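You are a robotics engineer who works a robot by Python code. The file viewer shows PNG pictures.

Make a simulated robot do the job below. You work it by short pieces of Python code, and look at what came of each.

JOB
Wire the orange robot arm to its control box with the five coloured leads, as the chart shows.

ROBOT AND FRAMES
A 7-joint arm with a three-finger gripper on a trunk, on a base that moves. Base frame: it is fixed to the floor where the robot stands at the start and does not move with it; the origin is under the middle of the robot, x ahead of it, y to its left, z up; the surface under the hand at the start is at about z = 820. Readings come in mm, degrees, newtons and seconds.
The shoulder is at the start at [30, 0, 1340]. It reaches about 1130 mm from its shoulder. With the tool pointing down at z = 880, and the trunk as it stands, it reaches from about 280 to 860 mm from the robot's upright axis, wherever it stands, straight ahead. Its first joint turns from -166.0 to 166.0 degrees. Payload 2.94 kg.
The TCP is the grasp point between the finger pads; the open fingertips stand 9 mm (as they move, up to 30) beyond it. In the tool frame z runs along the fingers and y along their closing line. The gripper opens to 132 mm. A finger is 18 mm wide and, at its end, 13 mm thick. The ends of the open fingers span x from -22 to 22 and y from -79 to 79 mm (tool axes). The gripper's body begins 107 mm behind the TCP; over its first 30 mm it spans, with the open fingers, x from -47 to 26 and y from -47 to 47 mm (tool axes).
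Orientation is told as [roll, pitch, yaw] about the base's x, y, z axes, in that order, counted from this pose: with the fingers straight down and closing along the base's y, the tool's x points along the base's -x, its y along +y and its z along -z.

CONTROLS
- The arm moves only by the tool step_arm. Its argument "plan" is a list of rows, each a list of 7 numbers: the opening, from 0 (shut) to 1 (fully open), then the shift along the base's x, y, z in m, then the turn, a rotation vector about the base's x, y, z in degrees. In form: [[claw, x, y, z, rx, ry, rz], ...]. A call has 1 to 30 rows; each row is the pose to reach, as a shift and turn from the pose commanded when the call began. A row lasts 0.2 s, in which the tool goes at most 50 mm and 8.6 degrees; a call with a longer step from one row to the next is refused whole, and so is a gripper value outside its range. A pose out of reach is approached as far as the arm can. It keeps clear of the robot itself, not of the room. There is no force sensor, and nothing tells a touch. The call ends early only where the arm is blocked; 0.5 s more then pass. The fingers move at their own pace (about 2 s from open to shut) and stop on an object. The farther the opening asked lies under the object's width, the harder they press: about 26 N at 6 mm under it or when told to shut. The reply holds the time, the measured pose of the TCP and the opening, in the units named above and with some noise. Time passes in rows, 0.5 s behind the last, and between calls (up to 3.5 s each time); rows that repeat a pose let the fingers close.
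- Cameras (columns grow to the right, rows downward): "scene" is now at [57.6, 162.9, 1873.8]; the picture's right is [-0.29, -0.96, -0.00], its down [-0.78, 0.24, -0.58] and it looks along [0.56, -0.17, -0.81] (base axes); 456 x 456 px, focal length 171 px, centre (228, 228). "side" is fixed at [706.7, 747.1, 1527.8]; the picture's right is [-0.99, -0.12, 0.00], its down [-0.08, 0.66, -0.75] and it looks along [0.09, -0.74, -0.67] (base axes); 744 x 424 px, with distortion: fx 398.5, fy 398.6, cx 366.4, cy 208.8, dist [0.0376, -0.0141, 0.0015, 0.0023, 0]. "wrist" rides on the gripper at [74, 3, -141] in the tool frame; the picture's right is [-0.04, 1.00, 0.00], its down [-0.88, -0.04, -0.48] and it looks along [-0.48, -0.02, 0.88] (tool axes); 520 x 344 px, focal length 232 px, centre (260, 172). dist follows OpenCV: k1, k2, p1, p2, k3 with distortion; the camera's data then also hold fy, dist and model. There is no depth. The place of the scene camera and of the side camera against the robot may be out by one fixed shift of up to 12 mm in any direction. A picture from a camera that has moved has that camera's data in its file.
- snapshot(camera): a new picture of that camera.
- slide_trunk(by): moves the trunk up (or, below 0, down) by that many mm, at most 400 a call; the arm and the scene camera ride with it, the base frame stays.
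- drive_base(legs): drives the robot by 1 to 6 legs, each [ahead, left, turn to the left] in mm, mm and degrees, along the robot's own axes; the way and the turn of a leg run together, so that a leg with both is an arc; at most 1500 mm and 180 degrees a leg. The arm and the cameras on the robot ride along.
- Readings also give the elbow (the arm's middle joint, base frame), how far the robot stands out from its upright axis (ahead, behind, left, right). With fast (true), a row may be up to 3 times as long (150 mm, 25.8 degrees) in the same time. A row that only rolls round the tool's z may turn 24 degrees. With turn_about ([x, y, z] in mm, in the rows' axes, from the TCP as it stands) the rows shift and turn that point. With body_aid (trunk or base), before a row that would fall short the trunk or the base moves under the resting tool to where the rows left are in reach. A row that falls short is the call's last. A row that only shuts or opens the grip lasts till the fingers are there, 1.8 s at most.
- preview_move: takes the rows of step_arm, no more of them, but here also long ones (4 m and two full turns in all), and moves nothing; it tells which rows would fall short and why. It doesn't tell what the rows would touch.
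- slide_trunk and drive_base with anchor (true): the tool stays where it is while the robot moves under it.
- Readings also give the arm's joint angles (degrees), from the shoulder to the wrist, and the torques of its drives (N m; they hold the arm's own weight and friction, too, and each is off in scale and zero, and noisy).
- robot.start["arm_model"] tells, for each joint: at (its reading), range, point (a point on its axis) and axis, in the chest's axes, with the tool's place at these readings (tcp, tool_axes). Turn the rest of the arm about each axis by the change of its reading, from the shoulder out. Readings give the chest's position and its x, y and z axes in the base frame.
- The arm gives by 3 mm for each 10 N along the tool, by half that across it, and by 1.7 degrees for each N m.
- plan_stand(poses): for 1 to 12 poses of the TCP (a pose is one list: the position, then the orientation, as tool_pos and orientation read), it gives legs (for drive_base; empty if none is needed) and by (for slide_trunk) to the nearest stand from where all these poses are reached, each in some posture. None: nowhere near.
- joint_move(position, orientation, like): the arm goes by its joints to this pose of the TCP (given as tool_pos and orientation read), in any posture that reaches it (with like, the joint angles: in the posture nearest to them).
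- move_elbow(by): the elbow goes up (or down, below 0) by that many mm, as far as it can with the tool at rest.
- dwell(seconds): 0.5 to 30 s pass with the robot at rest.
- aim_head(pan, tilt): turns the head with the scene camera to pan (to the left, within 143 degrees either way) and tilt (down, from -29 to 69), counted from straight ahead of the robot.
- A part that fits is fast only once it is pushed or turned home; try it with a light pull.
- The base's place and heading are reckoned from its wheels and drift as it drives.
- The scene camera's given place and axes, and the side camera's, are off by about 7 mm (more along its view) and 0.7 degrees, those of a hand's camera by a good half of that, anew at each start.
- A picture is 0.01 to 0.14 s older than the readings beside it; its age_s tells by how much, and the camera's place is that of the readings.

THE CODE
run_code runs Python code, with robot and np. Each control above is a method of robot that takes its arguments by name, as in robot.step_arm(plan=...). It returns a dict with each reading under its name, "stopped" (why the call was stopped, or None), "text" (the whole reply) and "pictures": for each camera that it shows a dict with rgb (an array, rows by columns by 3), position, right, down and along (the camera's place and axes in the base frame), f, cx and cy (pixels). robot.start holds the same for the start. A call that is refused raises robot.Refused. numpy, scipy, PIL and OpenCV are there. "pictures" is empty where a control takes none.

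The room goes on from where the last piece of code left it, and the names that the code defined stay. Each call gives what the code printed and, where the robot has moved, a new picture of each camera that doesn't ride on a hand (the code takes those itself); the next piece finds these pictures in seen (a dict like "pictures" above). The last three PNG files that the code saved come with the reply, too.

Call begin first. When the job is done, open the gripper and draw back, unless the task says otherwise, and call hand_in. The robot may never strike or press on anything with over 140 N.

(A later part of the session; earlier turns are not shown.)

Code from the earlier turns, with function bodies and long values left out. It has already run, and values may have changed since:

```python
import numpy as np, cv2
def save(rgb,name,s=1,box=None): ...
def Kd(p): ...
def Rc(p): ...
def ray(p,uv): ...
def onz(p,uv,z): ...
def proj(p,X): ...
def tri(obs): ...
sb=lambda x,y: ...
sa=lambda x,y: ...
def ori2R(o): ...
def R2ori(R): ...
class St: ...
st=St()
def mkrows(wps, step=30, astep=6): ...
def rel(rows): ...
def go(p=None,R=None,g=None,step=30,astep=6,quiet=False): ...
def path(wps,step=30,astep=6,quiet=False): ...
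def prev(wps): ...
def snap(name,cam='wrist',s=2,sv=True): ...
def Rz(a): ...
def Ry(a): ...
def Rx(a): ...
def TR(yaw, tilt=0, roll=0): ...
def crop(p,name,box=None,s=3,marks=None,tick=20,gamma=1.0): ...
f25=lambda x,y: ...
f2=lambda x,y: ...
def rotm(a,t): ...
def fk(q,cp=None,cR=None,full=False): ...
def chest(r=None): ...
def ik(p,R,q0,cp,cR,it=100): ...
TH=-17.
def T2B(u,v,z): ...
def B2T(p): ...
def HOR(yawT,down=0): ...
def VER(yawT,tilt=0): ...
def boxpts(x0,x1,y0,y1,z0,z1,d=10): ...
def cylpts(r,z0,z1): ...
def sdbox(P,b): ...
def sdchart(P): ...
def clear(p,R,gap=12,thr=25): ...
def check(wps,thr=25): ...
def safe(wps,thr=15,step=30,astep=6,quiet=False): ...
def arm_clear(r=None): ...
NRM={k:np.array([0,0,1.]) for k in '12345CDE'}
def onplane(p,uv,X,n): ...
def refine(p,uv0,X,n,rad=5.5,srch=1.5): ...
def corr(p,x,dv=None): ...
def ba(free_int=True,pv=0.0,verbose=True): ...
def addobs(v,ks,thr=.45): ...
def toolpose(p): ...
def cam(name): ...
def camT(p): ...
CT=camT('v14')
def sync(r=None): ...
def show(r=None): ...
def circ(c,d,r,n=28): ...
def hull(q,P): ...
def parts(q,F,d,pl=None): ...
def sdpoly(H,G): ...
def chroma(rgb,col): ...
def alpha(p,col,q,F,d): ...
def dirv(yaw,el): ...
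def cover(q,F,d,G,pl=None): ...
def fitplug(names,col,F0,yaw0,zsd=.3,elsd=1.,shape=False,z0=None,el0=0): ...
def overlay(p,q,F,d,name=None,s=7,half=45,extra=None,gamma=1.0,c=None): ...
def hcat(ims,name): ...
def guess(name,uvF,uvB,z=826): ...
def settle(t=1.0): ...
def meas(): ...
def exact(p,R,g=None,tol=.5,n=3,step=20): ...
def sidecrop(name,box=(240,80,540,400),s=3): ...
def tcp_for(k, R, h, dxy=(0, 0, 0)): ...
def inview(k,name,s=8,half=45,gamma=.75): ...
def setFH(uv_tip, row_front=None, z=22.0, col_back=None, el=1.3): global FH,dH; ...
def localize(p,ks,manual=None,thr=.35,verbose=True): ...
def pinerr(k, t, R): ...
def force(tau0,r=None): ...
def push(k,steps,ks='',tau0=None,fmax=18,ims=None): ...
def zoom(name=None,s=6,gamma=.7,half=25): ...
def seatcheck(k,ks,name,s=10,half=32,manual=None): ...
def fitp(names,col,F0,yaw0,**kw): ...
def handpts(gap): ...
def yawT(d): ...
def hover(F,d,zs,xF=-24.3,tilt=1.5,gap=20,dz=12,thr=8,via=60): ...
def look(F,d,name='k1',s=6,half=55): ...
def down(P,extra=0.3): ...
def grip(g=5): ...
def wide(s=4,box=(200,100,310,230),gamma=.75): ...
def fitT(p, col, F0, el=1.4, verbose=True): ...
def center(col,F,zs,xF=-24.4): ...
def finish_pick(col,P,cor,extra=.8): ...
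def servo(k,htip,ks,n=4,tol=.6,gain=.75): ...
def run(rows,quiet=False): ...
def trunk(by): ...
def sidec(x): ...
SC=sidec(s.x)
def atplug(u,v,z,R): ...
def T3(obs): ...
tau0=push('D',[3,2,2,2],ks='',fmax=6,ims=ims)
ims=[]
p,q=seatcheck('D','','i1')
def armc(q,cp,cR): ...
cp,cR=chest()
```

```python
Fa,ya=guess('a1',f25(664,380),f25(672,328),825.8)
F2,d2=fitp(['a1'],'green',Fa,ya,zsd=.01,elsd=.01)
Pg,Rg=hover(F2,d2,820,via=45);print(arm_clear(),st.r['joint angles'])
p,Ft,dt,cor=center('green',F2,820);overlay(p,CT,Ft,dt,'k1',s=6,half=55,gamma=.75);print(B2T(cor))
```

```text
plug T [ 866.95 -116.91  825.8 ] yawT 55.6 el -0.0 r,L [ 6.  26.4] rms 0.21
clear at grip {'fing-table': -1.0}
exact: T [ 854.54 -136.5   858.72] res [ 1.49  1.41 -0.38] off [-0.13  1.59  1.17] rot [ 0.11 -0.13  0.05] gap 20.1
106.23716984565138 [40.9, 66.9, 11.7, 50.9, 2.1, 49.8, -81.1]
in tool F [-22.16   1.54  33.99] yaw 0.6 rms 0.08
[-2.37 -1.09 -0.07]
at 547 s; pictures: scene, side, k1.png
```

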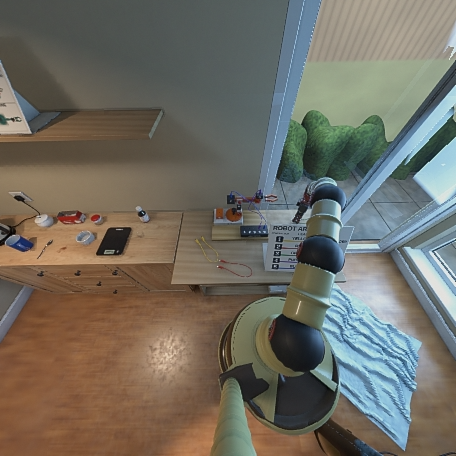

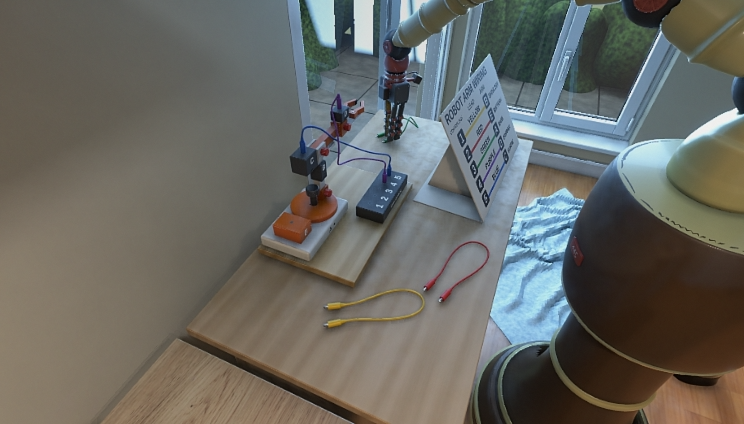

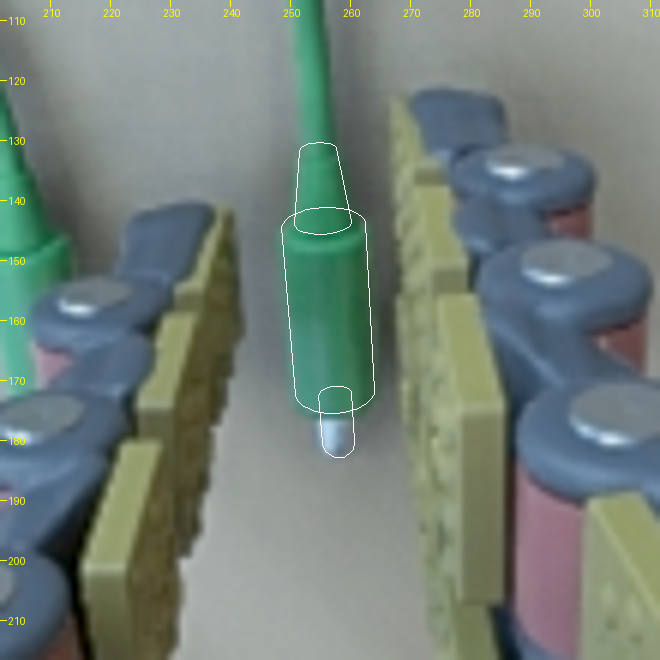

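```python
down(Pg+cor*.7,.5);p=snap('k2',sv=False);Ft,dt=fitT(p,'green',[-24.4,0,22]);overlay(p,CT,Ft,dt,'k1',s=7,half=45,gamma=.8)
```

```text
t 549.0 T [ 852.57 -136.44  847.66] errT [ 1.31  0.64 -0.06] rot [ 0.08 -0.09  0.11] gap 20.1 q [ 41  68  12  50   2  49 -81]
F [-0.47 -0.08 -3.63]
in tool F [-22.65   0.77  21.99] yaw 0.9 rms 0.09
at 549 s; pictures: scene, side, k1.png
```

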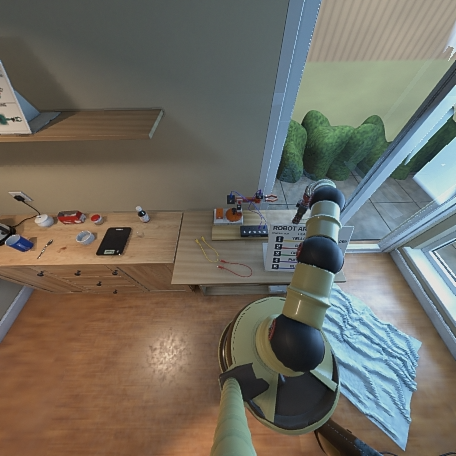

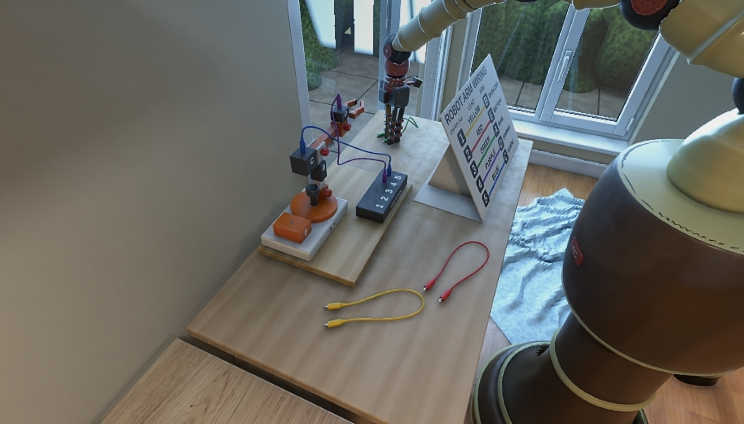

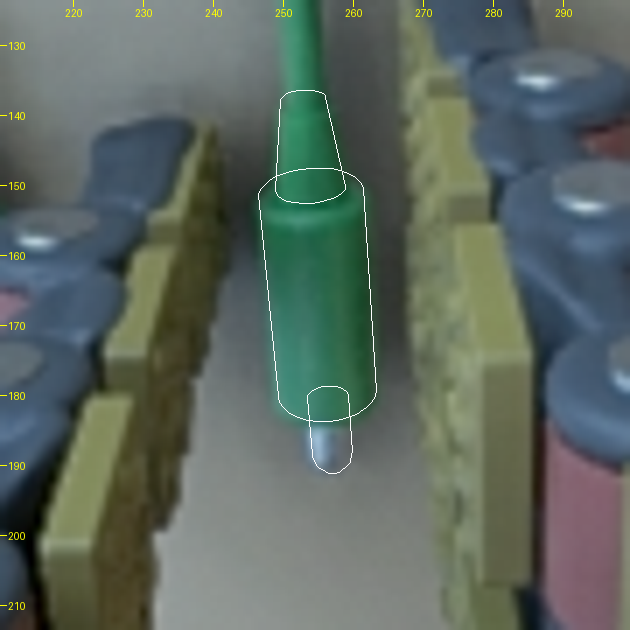

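```python
go(st.p+[0,0,3]+st.R[:,0]*1.2,quiet=True)
FH,dH=finish_pick('green',st.p-st.off-[0,0,3],np.zeros(3),extra=0)
if 10<st.r['finger_gap']<13:
    safe([(T2B(840,-160,1000),None,None),(T2B(820,-165,1150),None,None)],thr=20,step=20);settle();sidecrop('s1',(300,0,500,200),4)
    safe([(T2B(780,-130,1330),None,None)],thr=20,step=15);settle(2);sidecrop('s2',(300,0,500,200),4)
```

```text
t 550.9 T [ 850.65 -137.71  846.81] errT [ 0.06  0.37 -0.88] rot [0.02 0.01 0.04] gap 20.1 q [ 41  68  12  50   2  49 -81]
F [-0.11 -0.46 -2.4 ]
in tool F [-23.6    0.12  21.99] yaw 1.1 rms 0.1
gap 11.9
in tool F [-23.51   0.44  21.99] yaw 0.5 rms 0.16
gap 11.9
t 558.7 T [ 822.63 -163.37 1147.18] errT [ 2.63  1.63 -2.82] rot [ 0.05  0.09 -0.03] gap 11.9 q [ 44  45   7  59   2  68 -83]
t 564.7 T [ 782.81 -132.87 1328.29] errT [ 2.81 -2.87 -1.71] rot [0.09 0.01 0.06] gap 11.9 q [ 43  35   3  60   2  83 -82]
at 568 s; pictures: scene, side, k4.png, s1.png, s2.png
```

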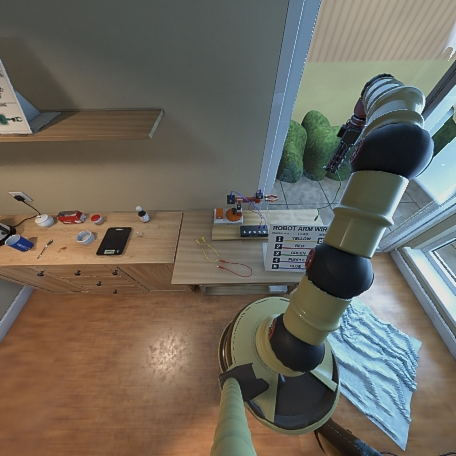

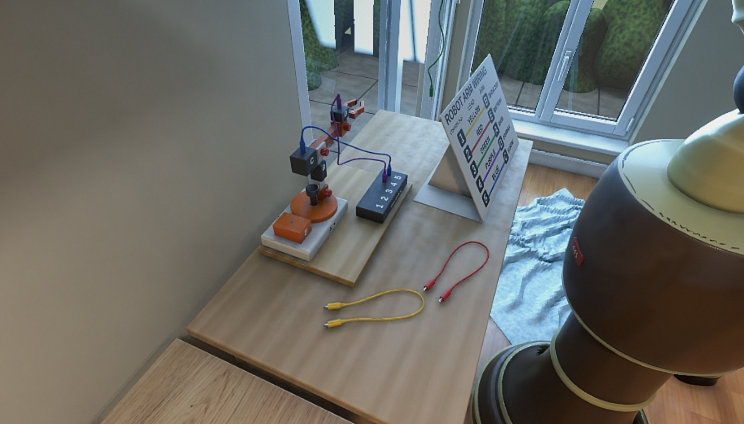

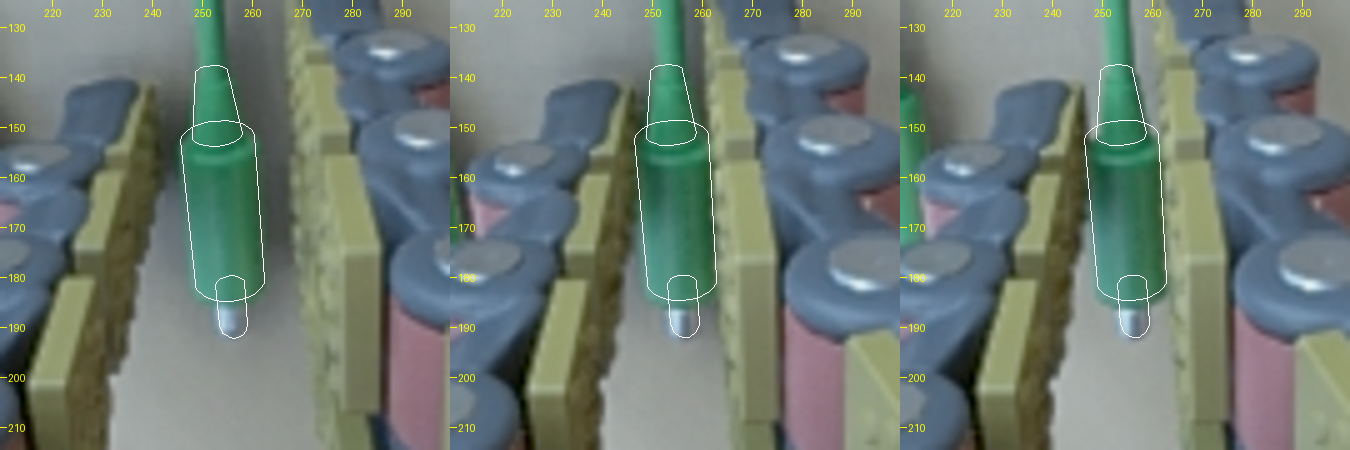

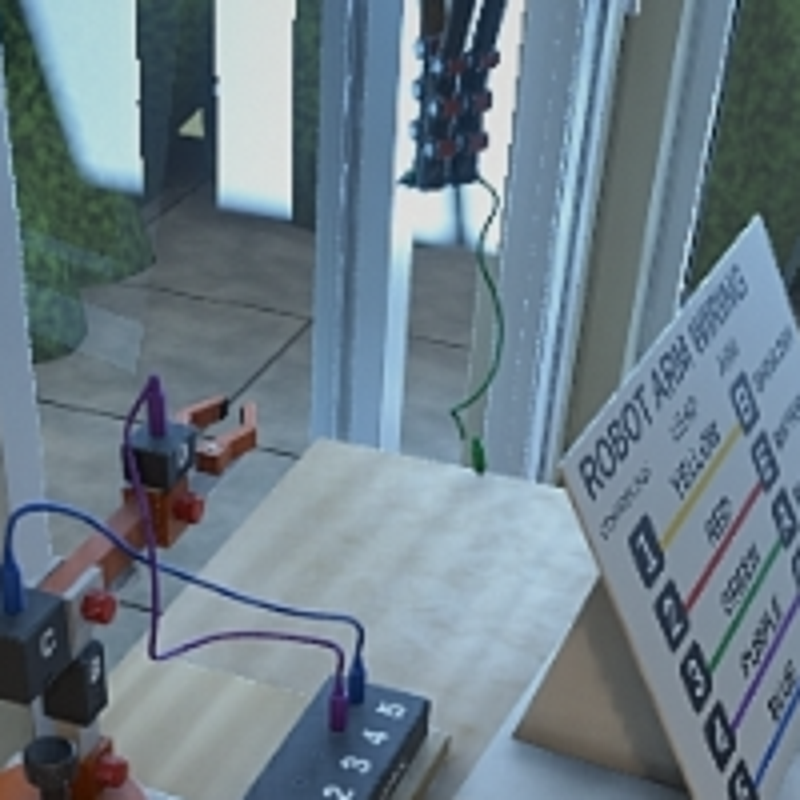

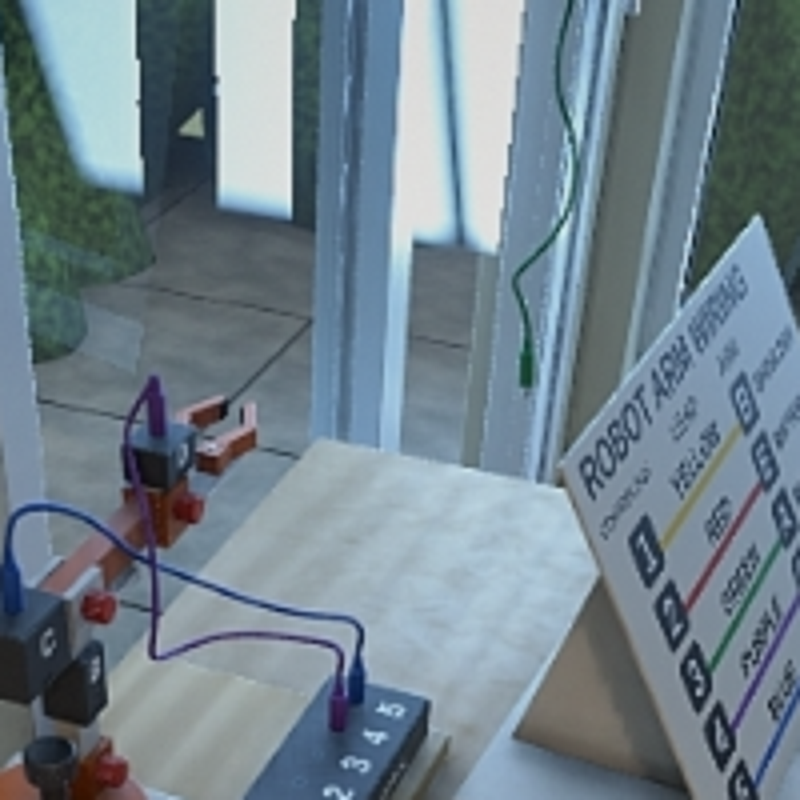

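```python
safe([(T2B(735,-110,1390),VER(75,0),None),(T2B(715,100,1390),VER(90,0),None),(T2B(700,380,1350),VER(110,0),None),(T2B(680,440,1270),VER(135,0),None)],thr=20,step=15);settle(1)
Ri=HOR(-35,1.5)
safe([(T2B(680,450,1240),HOR(-45,45),None),(T2B(690,470,1200),Ri,None)],thr=20,step=12,astep=4);settle(3);sidecrop('s1',(240,40,560,400),2.5);snap('a1')
```

```text
t 579.8 T [ 681.99  440.58 1269.15] errT [ 1.99  0.58 -0.85] rot [ 0.14  0.   -0.14] gap 11.9 q [  -9   16   13   84    0   67 -110]
t 587.4 T [ 690.24  469.91 1198.43] errT [ 0.24 -0.09 -1.57] rot [0.13 0.38 0.02] gap 11.9 q [-36  26  34  90 -91  87 -30]
at 591 s; pictures: scene, side, s1.png, a1.png
```

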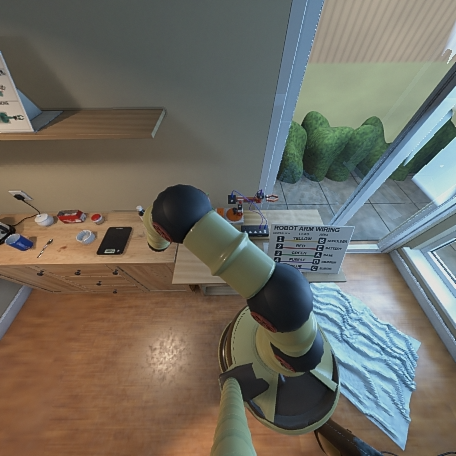

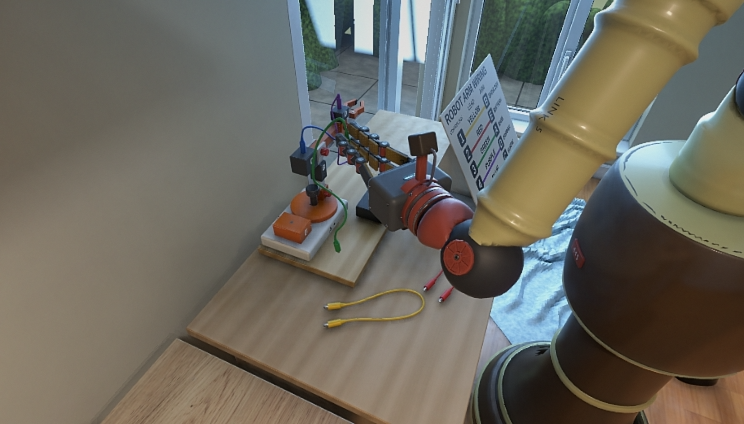

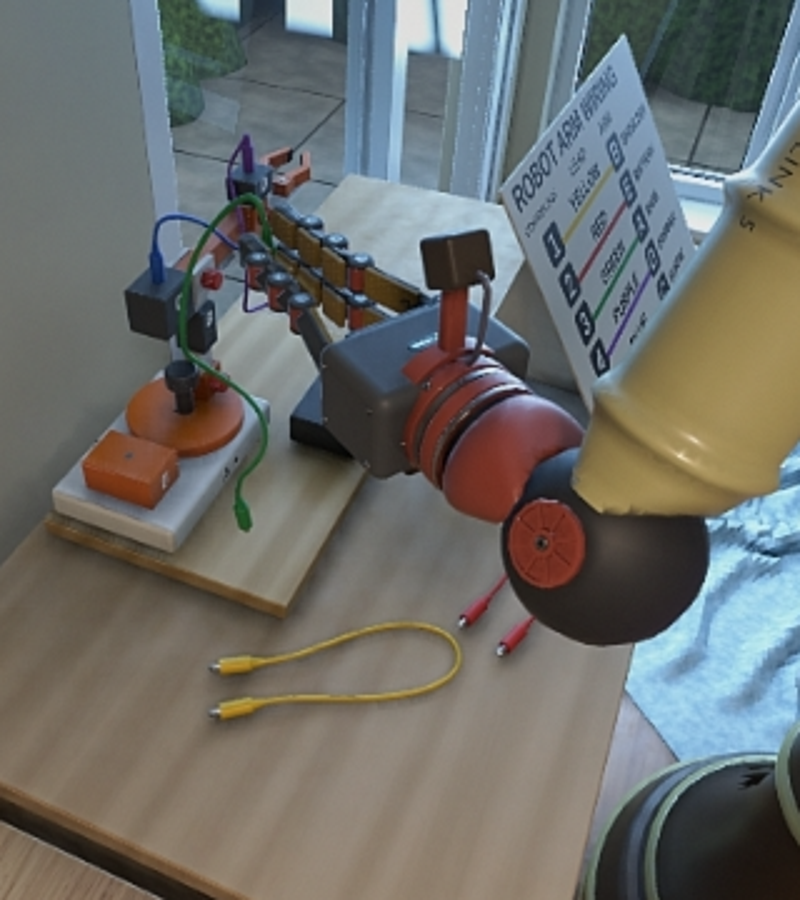

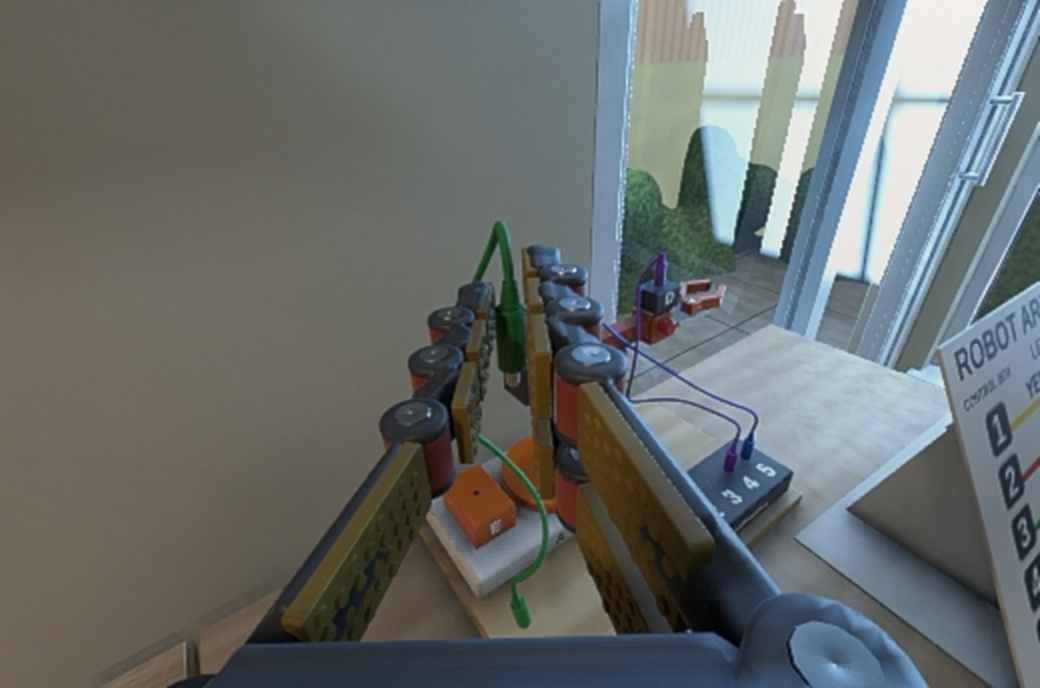

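```python
X,e=tri([(SC,(240+245/2.5,40+531/2.5)),(cam('a1'),f2(524,629))]);print(B2T(X),e)
dl=T2B(752,428,843)-X;print(B2T(dl))
safe([(st.p+dl*[1,1,0]+[0,0,min(0,dl[2]+15)],None,None)],step=10,quiet=True);settle(1.5)
P0=B2T(st.p);print(P0)
safe([(st.p+[0,0,-20],None,None),(T2B(P0[0],P0[1]-70,P0[2]-50),None,None),(T2B(700,300,1030),None,None)],step=8);settle(1);sidecrop('s1',(240,40,560,400),2.5);snap('a1')
```

```text
[745.84 438.26 904.02] [0.62 0.62]
[  6.16 -10.26 -61.02]
[ 696.16  459.74 1153.98]
t 600.1 T [ 700.96  298.95 1029.02] errT [ 0.96 -1.05 -0.98] rot [0.07 0.42 0.04] gap 11.9 q [ -21   35   47   92 -106   86   -6]
at 601 s; pictures: scene, side, s1.png, a1.png
```

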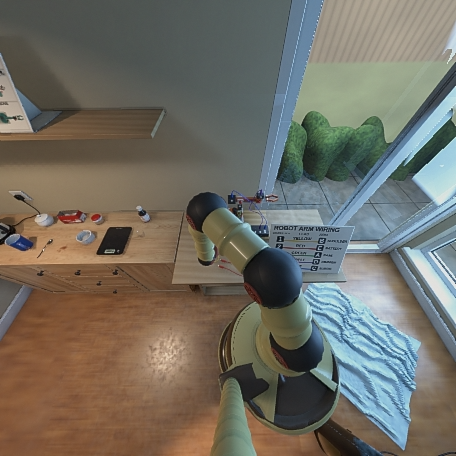

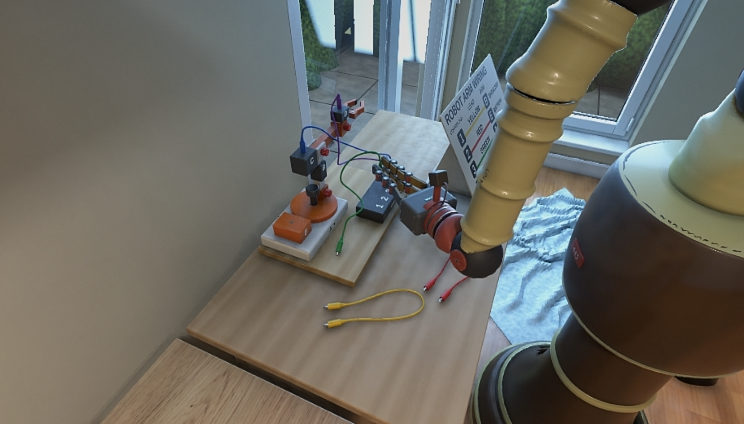

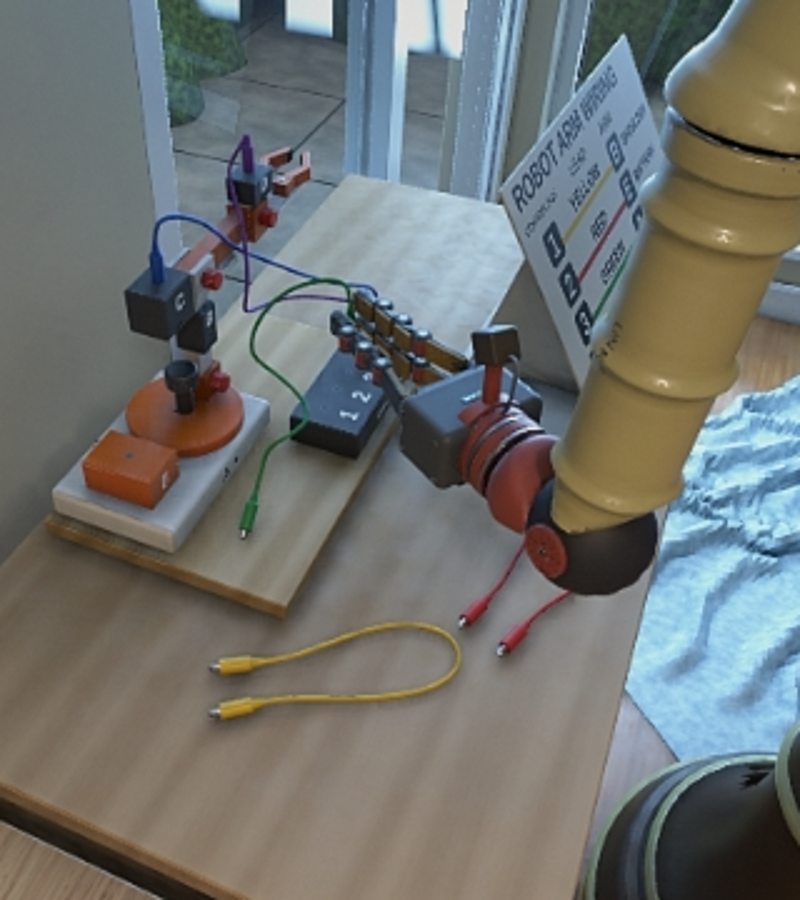

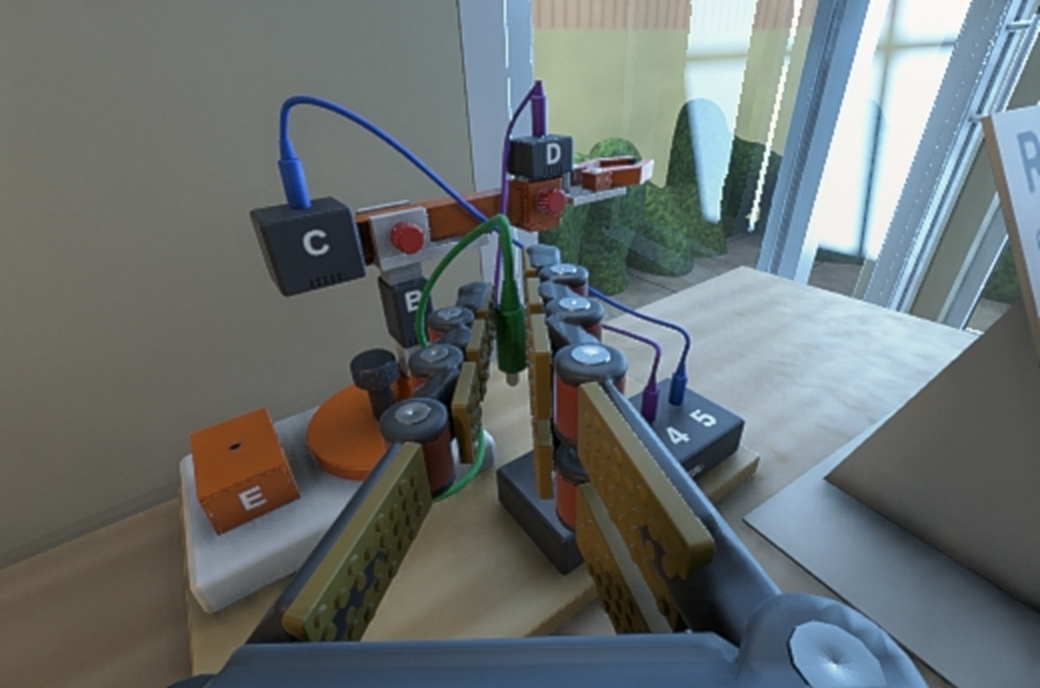

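```python
Ri=HOR(-32,1.5)
safe([(atplug(745,225,935,Ri),Ri,None),(atplug(760,190,905,Ri),Ri,None),(tcp_for('3',Ri,24),Ri,None)],step=8,astep=4,thr=10);settle(1)
p=inview('3','i1');save(p['rgb'],'i1f.png',2);sidecrop('s1',(280,120,440,280),5)
```

```text
t 606.4 T [746.69 183.54 917.76] errT [ 0.33  0.36 -2.74] rot [-0.17  0.34  0.18] gap 11.9 q [  -4   49   50   83 -127   90    1]
socket in tool [-44.7    0.75  22.6 ] minus plug front [-21.19   0.31   0.61] px [257.77 202.57]
at 608 s; pictures: scene, side, i1.png, i1f.png, s1.png
```

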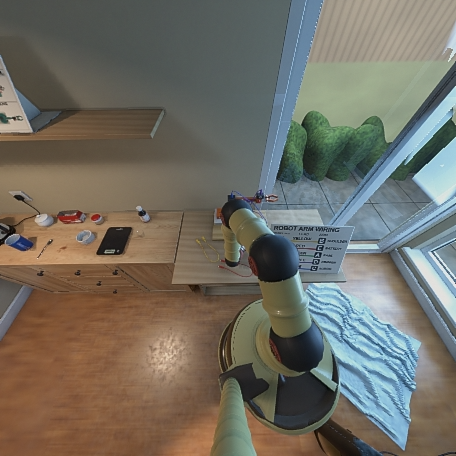

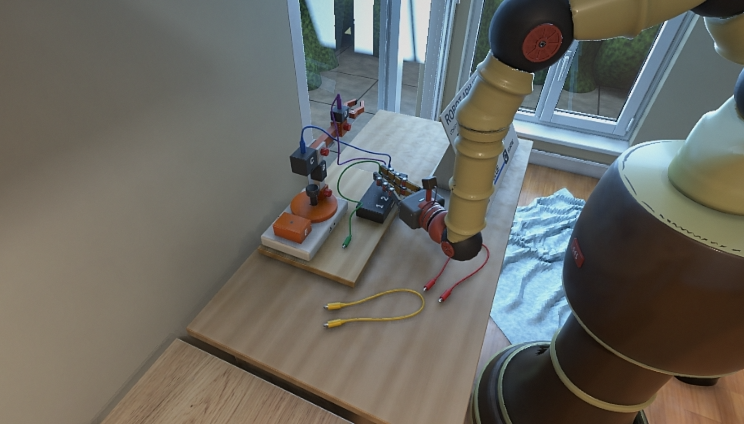

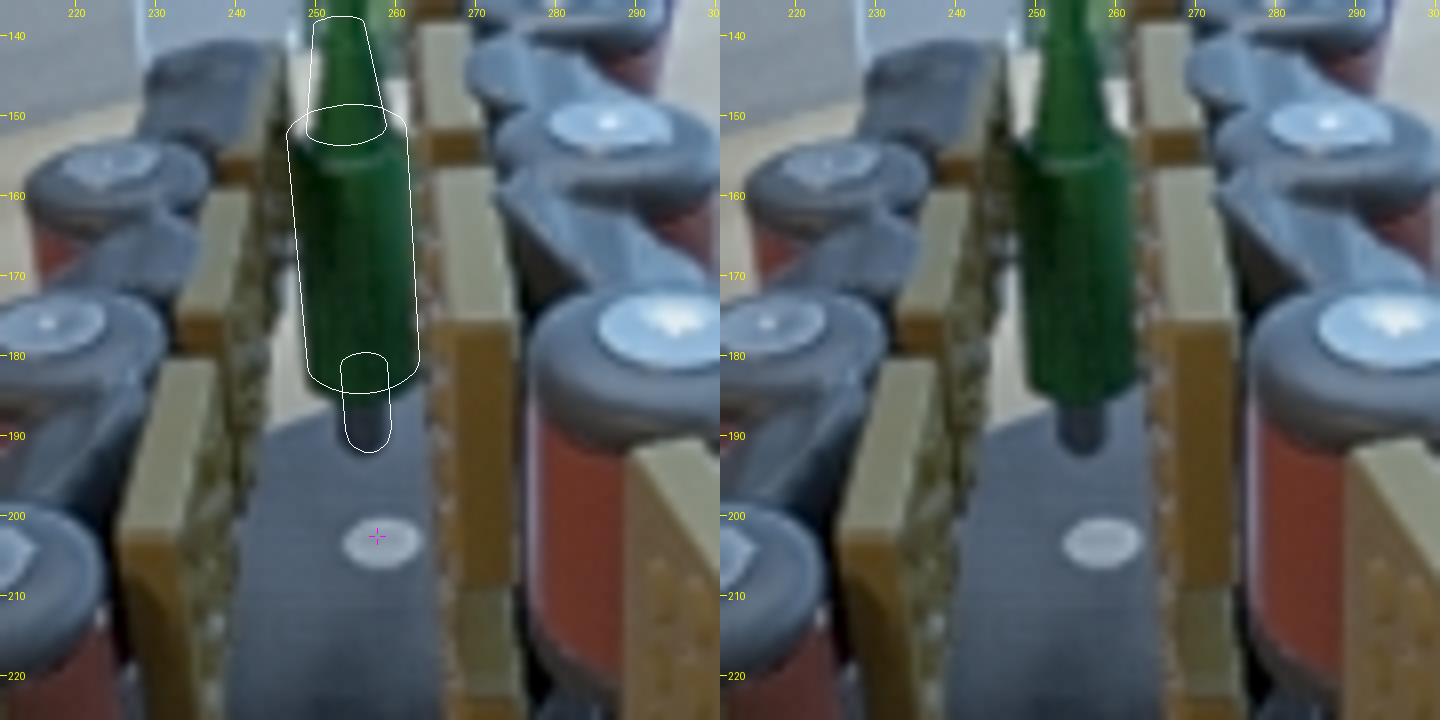

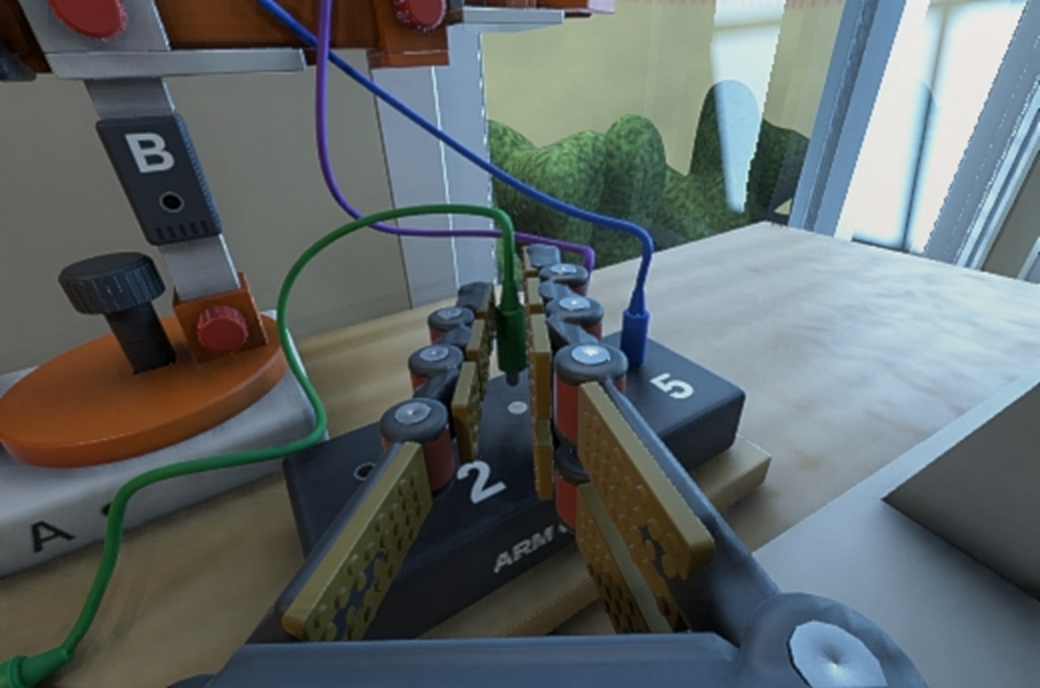

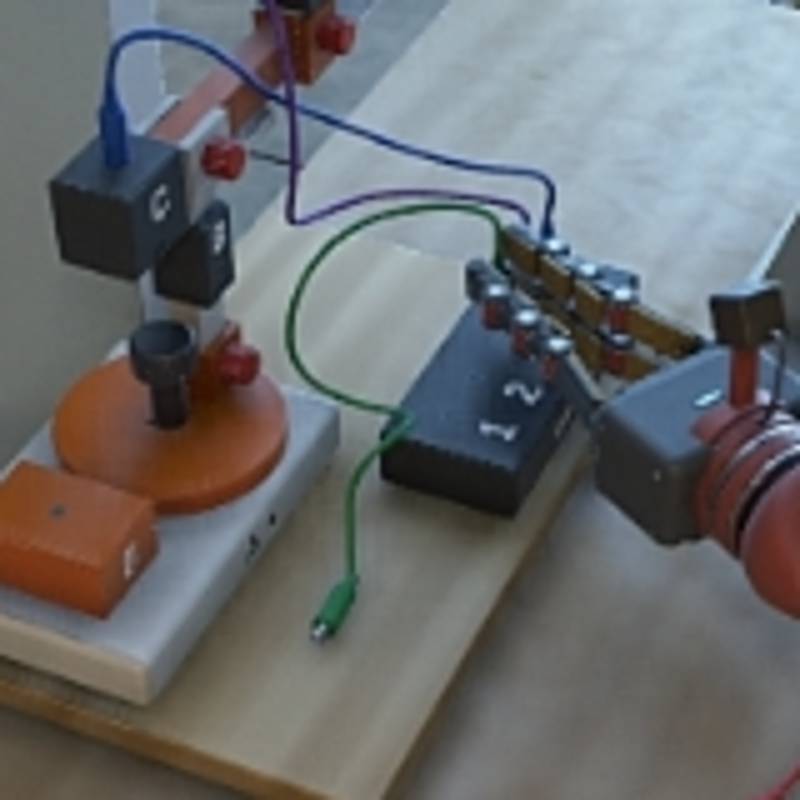

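```python
setFH((255.3,192.6),186.0,22.,254.2)
e,h=servo('3',5,'13B',n=3,tol=.7)
ims=[];tau0=push('3',[3,2,2,2],ks='1B',fmax=6,ims=ims);hcat(ims,'i2')
```

```text
FH [-24.29  -0.34  22.  ] dH [-99.91  -3.53   2.27] res [ 0.    0.4  -0.37 -0.  ]
loc {'1': [182.2, 235.0], '3': [258.5, 203.2], 'B': [85.4, 100.6]} dT [0.64 0.17 0.29] res 0.07
  lateral T [1.43 1.51 0.  ] tool [ 0.02 -2.04  0.42] h 10.75
loc {'3': [255.5, 198.2]} dT [ 0.28  2.46 -0.08] res 0.07
  lateral T [-0.29 -0.15  0.  ] tool [-0.01  0.28 -0.16] h 5.93
cmd h 4.5 meas h 2.6 lat tool [ 0.01 -0.26  0.15] F(T) [-0.14  0.13 -0.25] rot [ 0.13 -0.25 -0.35] gap 11.9
cmd h 2.5 meas h 1.0 lat tool [-0.   -0.33 -0.15] F(T) [ 1.28 -0.56 -0.54] rot [ 0.1  -0.27 -0.39] gap 11.9
cmd h 0.5 meas h -0.9 lat tool [ 0.02 -0.13  0.47] F(T) [-0.75 -0.17 -1.26] rot [ 0.19 -0.3  -0.32] gap 11.9
cmd h -1.5 meas h -2.0 lat tool [ 0.01 -0.13  0.42] F(T) [-0.36  0.24 -3.47] rot [ 0.11 -0.07 -0.36] gap 11.9
at 614 s; pictures: scene, side, i2.png
```

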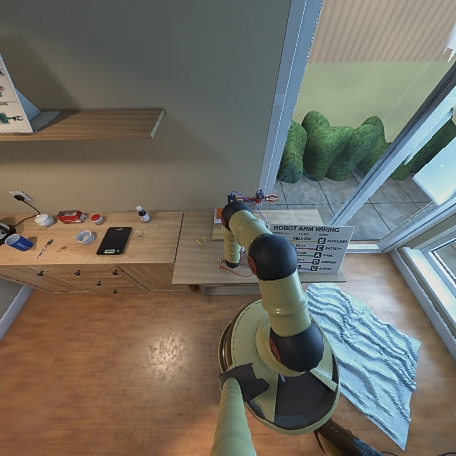

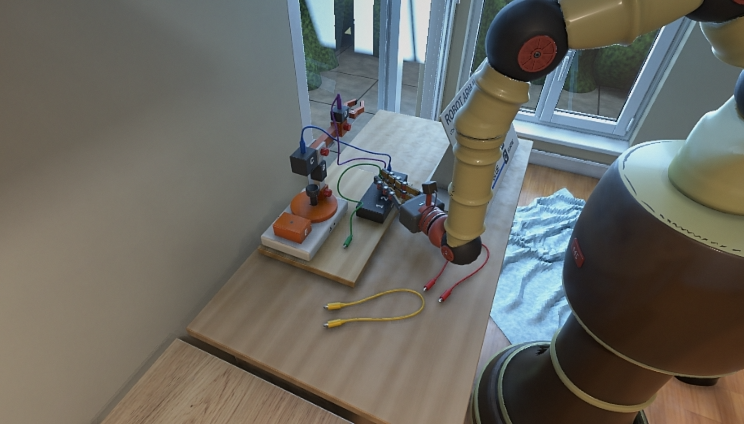

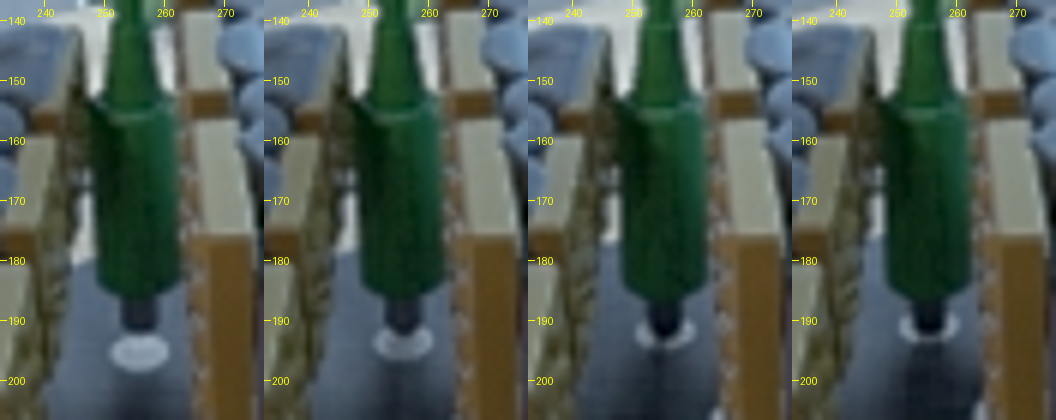

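```python
ims=[];push('3',[2.5,2.5,2.5,2,2,2,2,2],ks='1B',tau0=tau0,fmax=17,ims=ims);hcat(ims[-6:],'i2')
```

```text
cmd h -4.0 meas h -3.7 lat tool [ 0.01 -0.15  0.32] F(T) [ 0.34  0.19 -5.99] rot [ 0.07  0.05 -0.36] gap 11.9
cmd h -6.5 meas h -4.9 lat tool [ 0.02 -0.34  0.67] F(T) [ 1.63  0.07 -9.34] rot [ 0.14  0.18 -0.29] gap 11.9
cmd h -9.0 meas h -7.6 lat tool [-0.   -0.19 -0.07] F(T) [ 1.09  0.4  -8.27] rot [ 0.01  0.11 -0.36] gap 11.9
cmd h -11.0 meas h -8.5 lat tool [ 0.   -0.27 -0.02] F(T) [ 0.35  0.84 -8.54] rot [-0.03  0.21 -0.42] gap 11.9
cmd h -13.0 meas h -9.4 lat tool [ 0.01 -0.56  0.32] F(T) [  2.92  -1.13 -14.12] rot [ 0.16  0.58 -0.05] gap 11.9
cmd h -15.0 meas h -9.5 lat tool [ 0.   -0.86  0.31] F(T) [  4.14  -1.24 -19.49] rot [-0.    0.89 -0.03] gap 11.9
at 621 s; pictures: scene, side, i2.png
```

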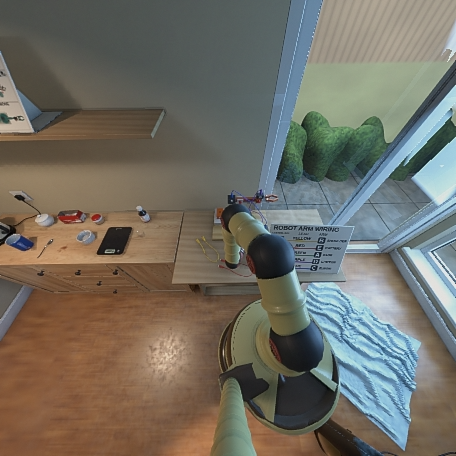

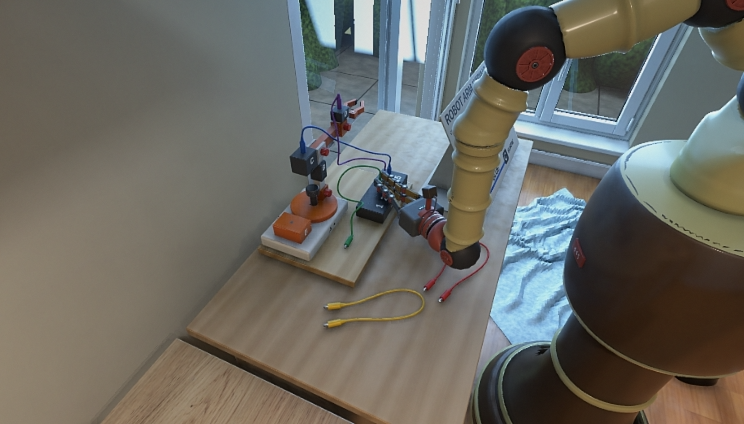

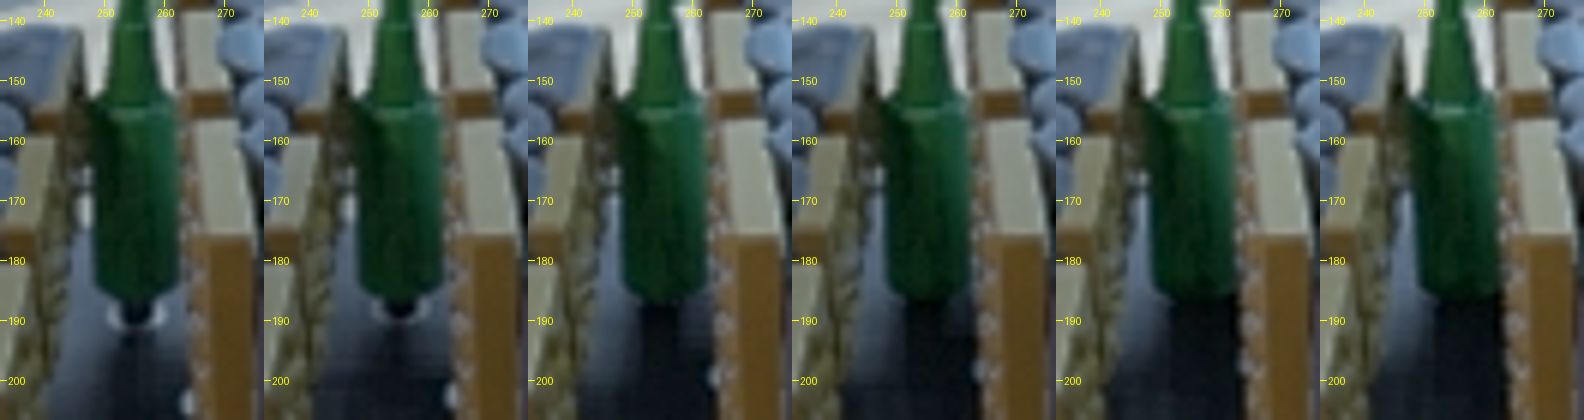

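```python
def release(k,ks,tau0,back=(-4,-3,-1.2),g2=50,ks2=None):
    push(k,list(back),ks=ks,tau0=tau0,fmax=30)
    go(st.p-NRM[k]*.8,quiet=True);go(g=19/132,quiet=True);settle(1.5)
    go(st.p+NRM[k]*3-st.R[:,2]*28,step=8,quiet=True)
    go(st.p-st.R[:,2]*10+NRM[k]*5,g=g2/132,step=8,quiet=True);settle(1.5)
    p,q=seatcheck(k,ks2 or ks,'i1');save(p['rgb'],'i1f.png',2)
release('3','1B',tau0,ks2='12AB')
safe([(st.p-st.R[:,2]*40+[0,0,50],None,None),(T2B(660,320,1000),HOR(-45,45),None),(T2B(720,370,950),VER(110,0),None),(T2B(750,370,930),VER(90,0),None)],thr=10);settle()
snap('a1',s=2.5)
```

```text
cmd h -11.0 meas h -9.6 lat tool [ 0.01 -0.93  0.47] F(T) [ 0.11 -0.63 -8.21] rot [ 0.14  0.4  -0.1 ] gap 11.9
cmd h -8.0 meas h -9.4 lat tool [ 0.01 -0.75  0.25] F(T) [-2.07 -0.13  1.77] rot [ 0.18 -0.17 -0.18] gap 11.9
cmd h -6.8 meas h -9.3 lat tool [ 0.01 -0.79  0.27] F(T) [-1.87 -0.36  7.15] rot [ 0.19 -0.39 -0.16] gap 11.9
loc {'2': [225.1, 180.9], 'A': [80.3, 212.5], 'B': [104.4, 80.1]} dT [ 0.12  0.43 -0.11] res 0.04
t 636.0 T [750.13 369.41 929.17] errT [ 0.13 -0.59 -0.83] rot [-0.04 -0.16  0.32] gap 49.5 q [  0  45  13  87   0  35 -73]
at 637 s; pictures: scene, side, i1.png, i1f.png, a1.png
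```

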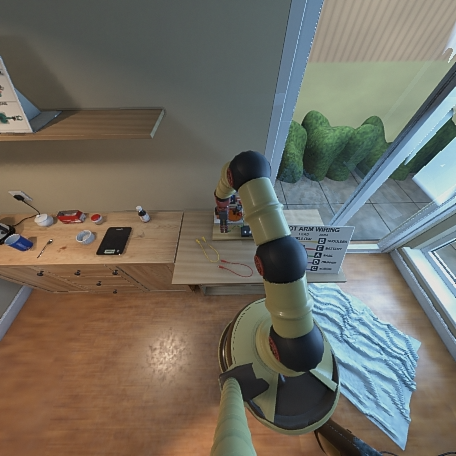

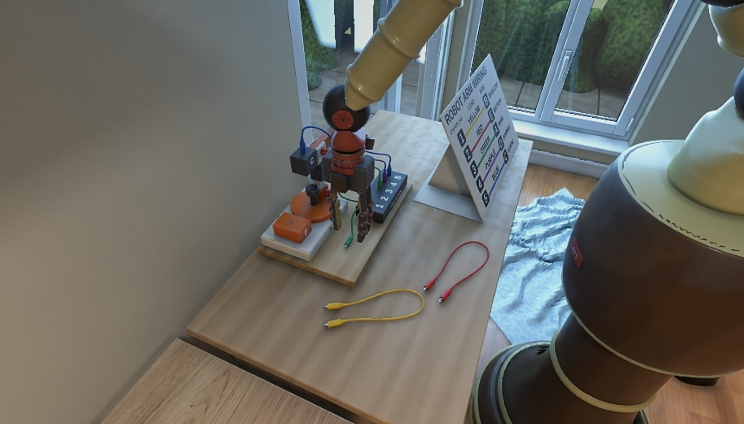

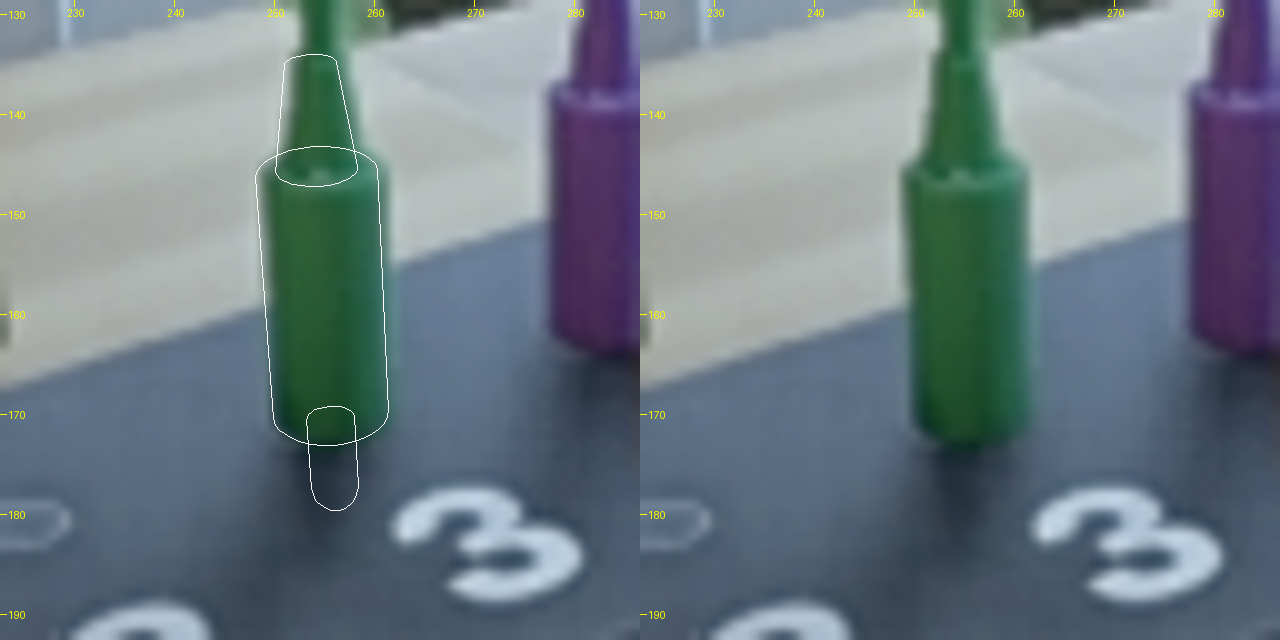

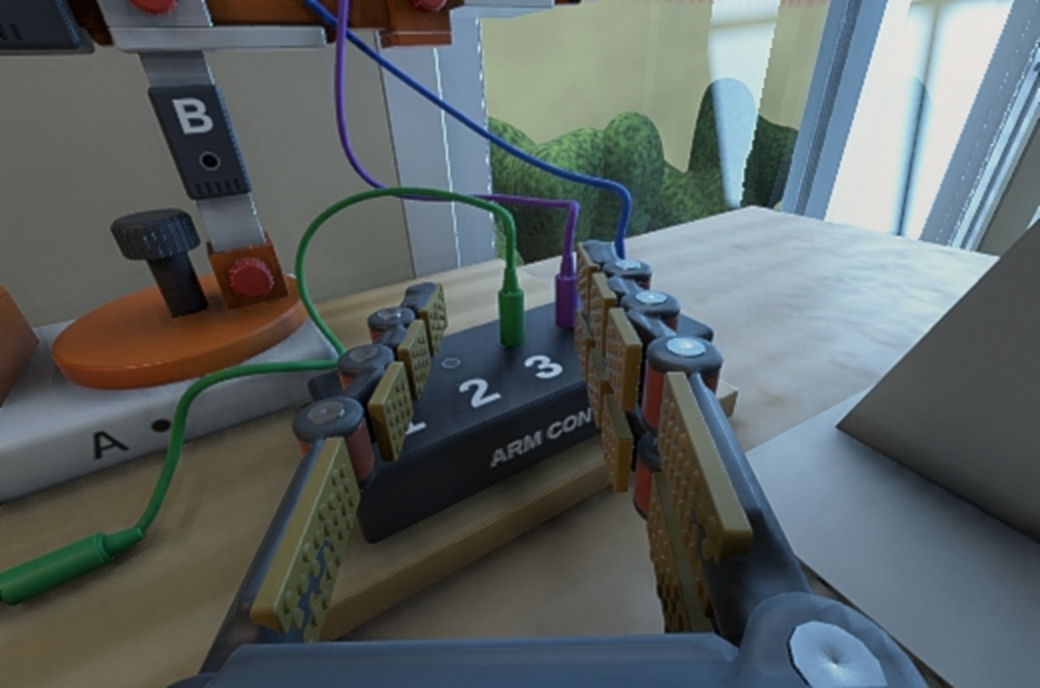

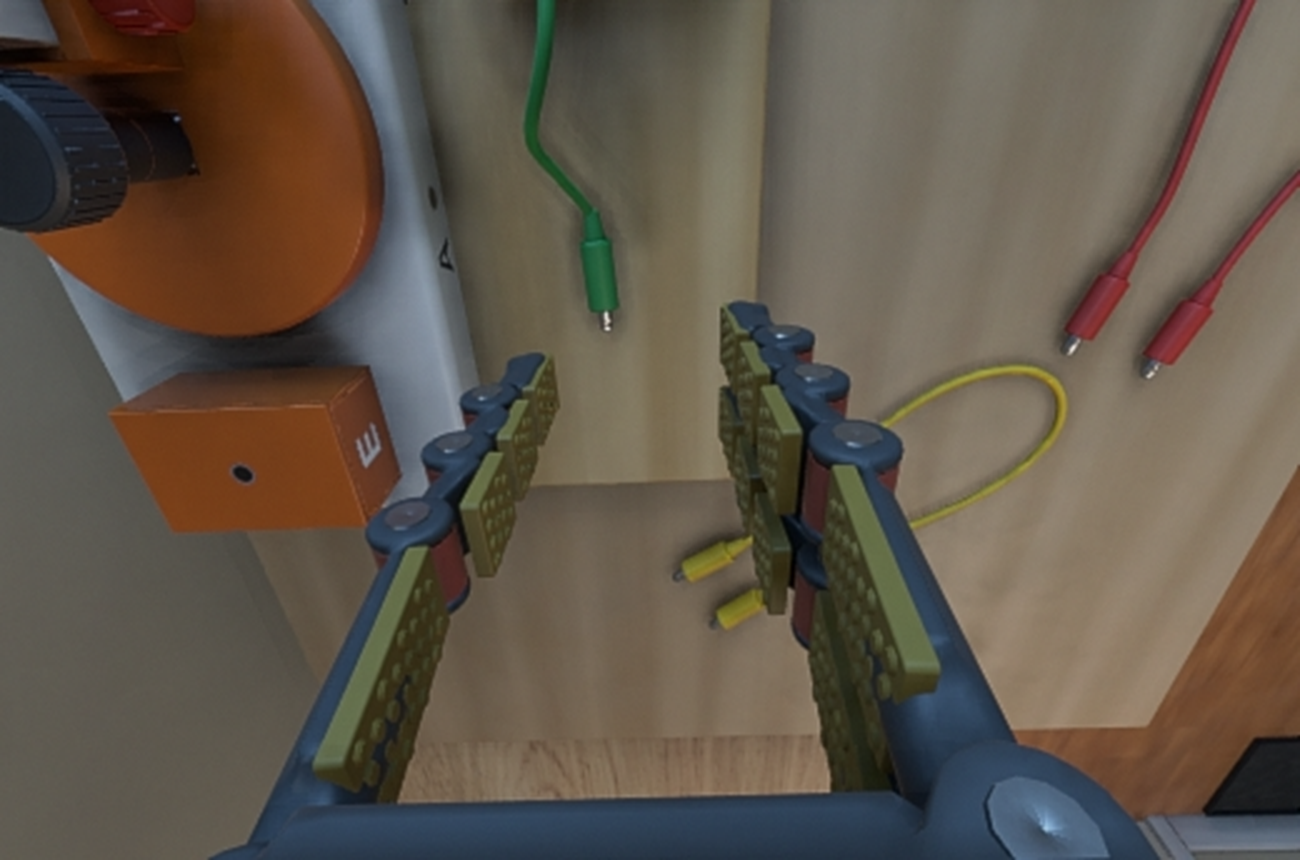

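```python
Fa,ya=guess('a1',f25(604,310),f25(596,240),845.6)
F2,d2=fitp(['a1'],'green',Fa,ya,zsd=.01,elsd=.01)
Pg,Rg=hover(F2,d2,840,via=35,gap=19,thr=5)
p,Ft,dt,cor=center('green',F2,840,xF=-24.0);overlay(p,CT,Ft,dt,'k1',s=6,half=55,gamma=.75);print(B2T(cor))
```

```text
plug T [765.77 364.1  845.6 ] yawT 93.1 el 0.0 r,L [ 6.  26.4] rms 0.32
clear at grip {'fing-table': 19.0, 'fing-board': -0.5}
exact: T [765.64 338.08 878.69] res [-1.88 -0.9  -0.41] off [-0.75 -0.66  2.49] rot [ 0.07 -0.01  0.25] gap 18.4
in tool F [-23.72   0.36  33.99] yaw -0.3 rms 0.11
[-0.14 -0.29 -0.01]
at 642 s; pictures: scene, side, k1.png
```

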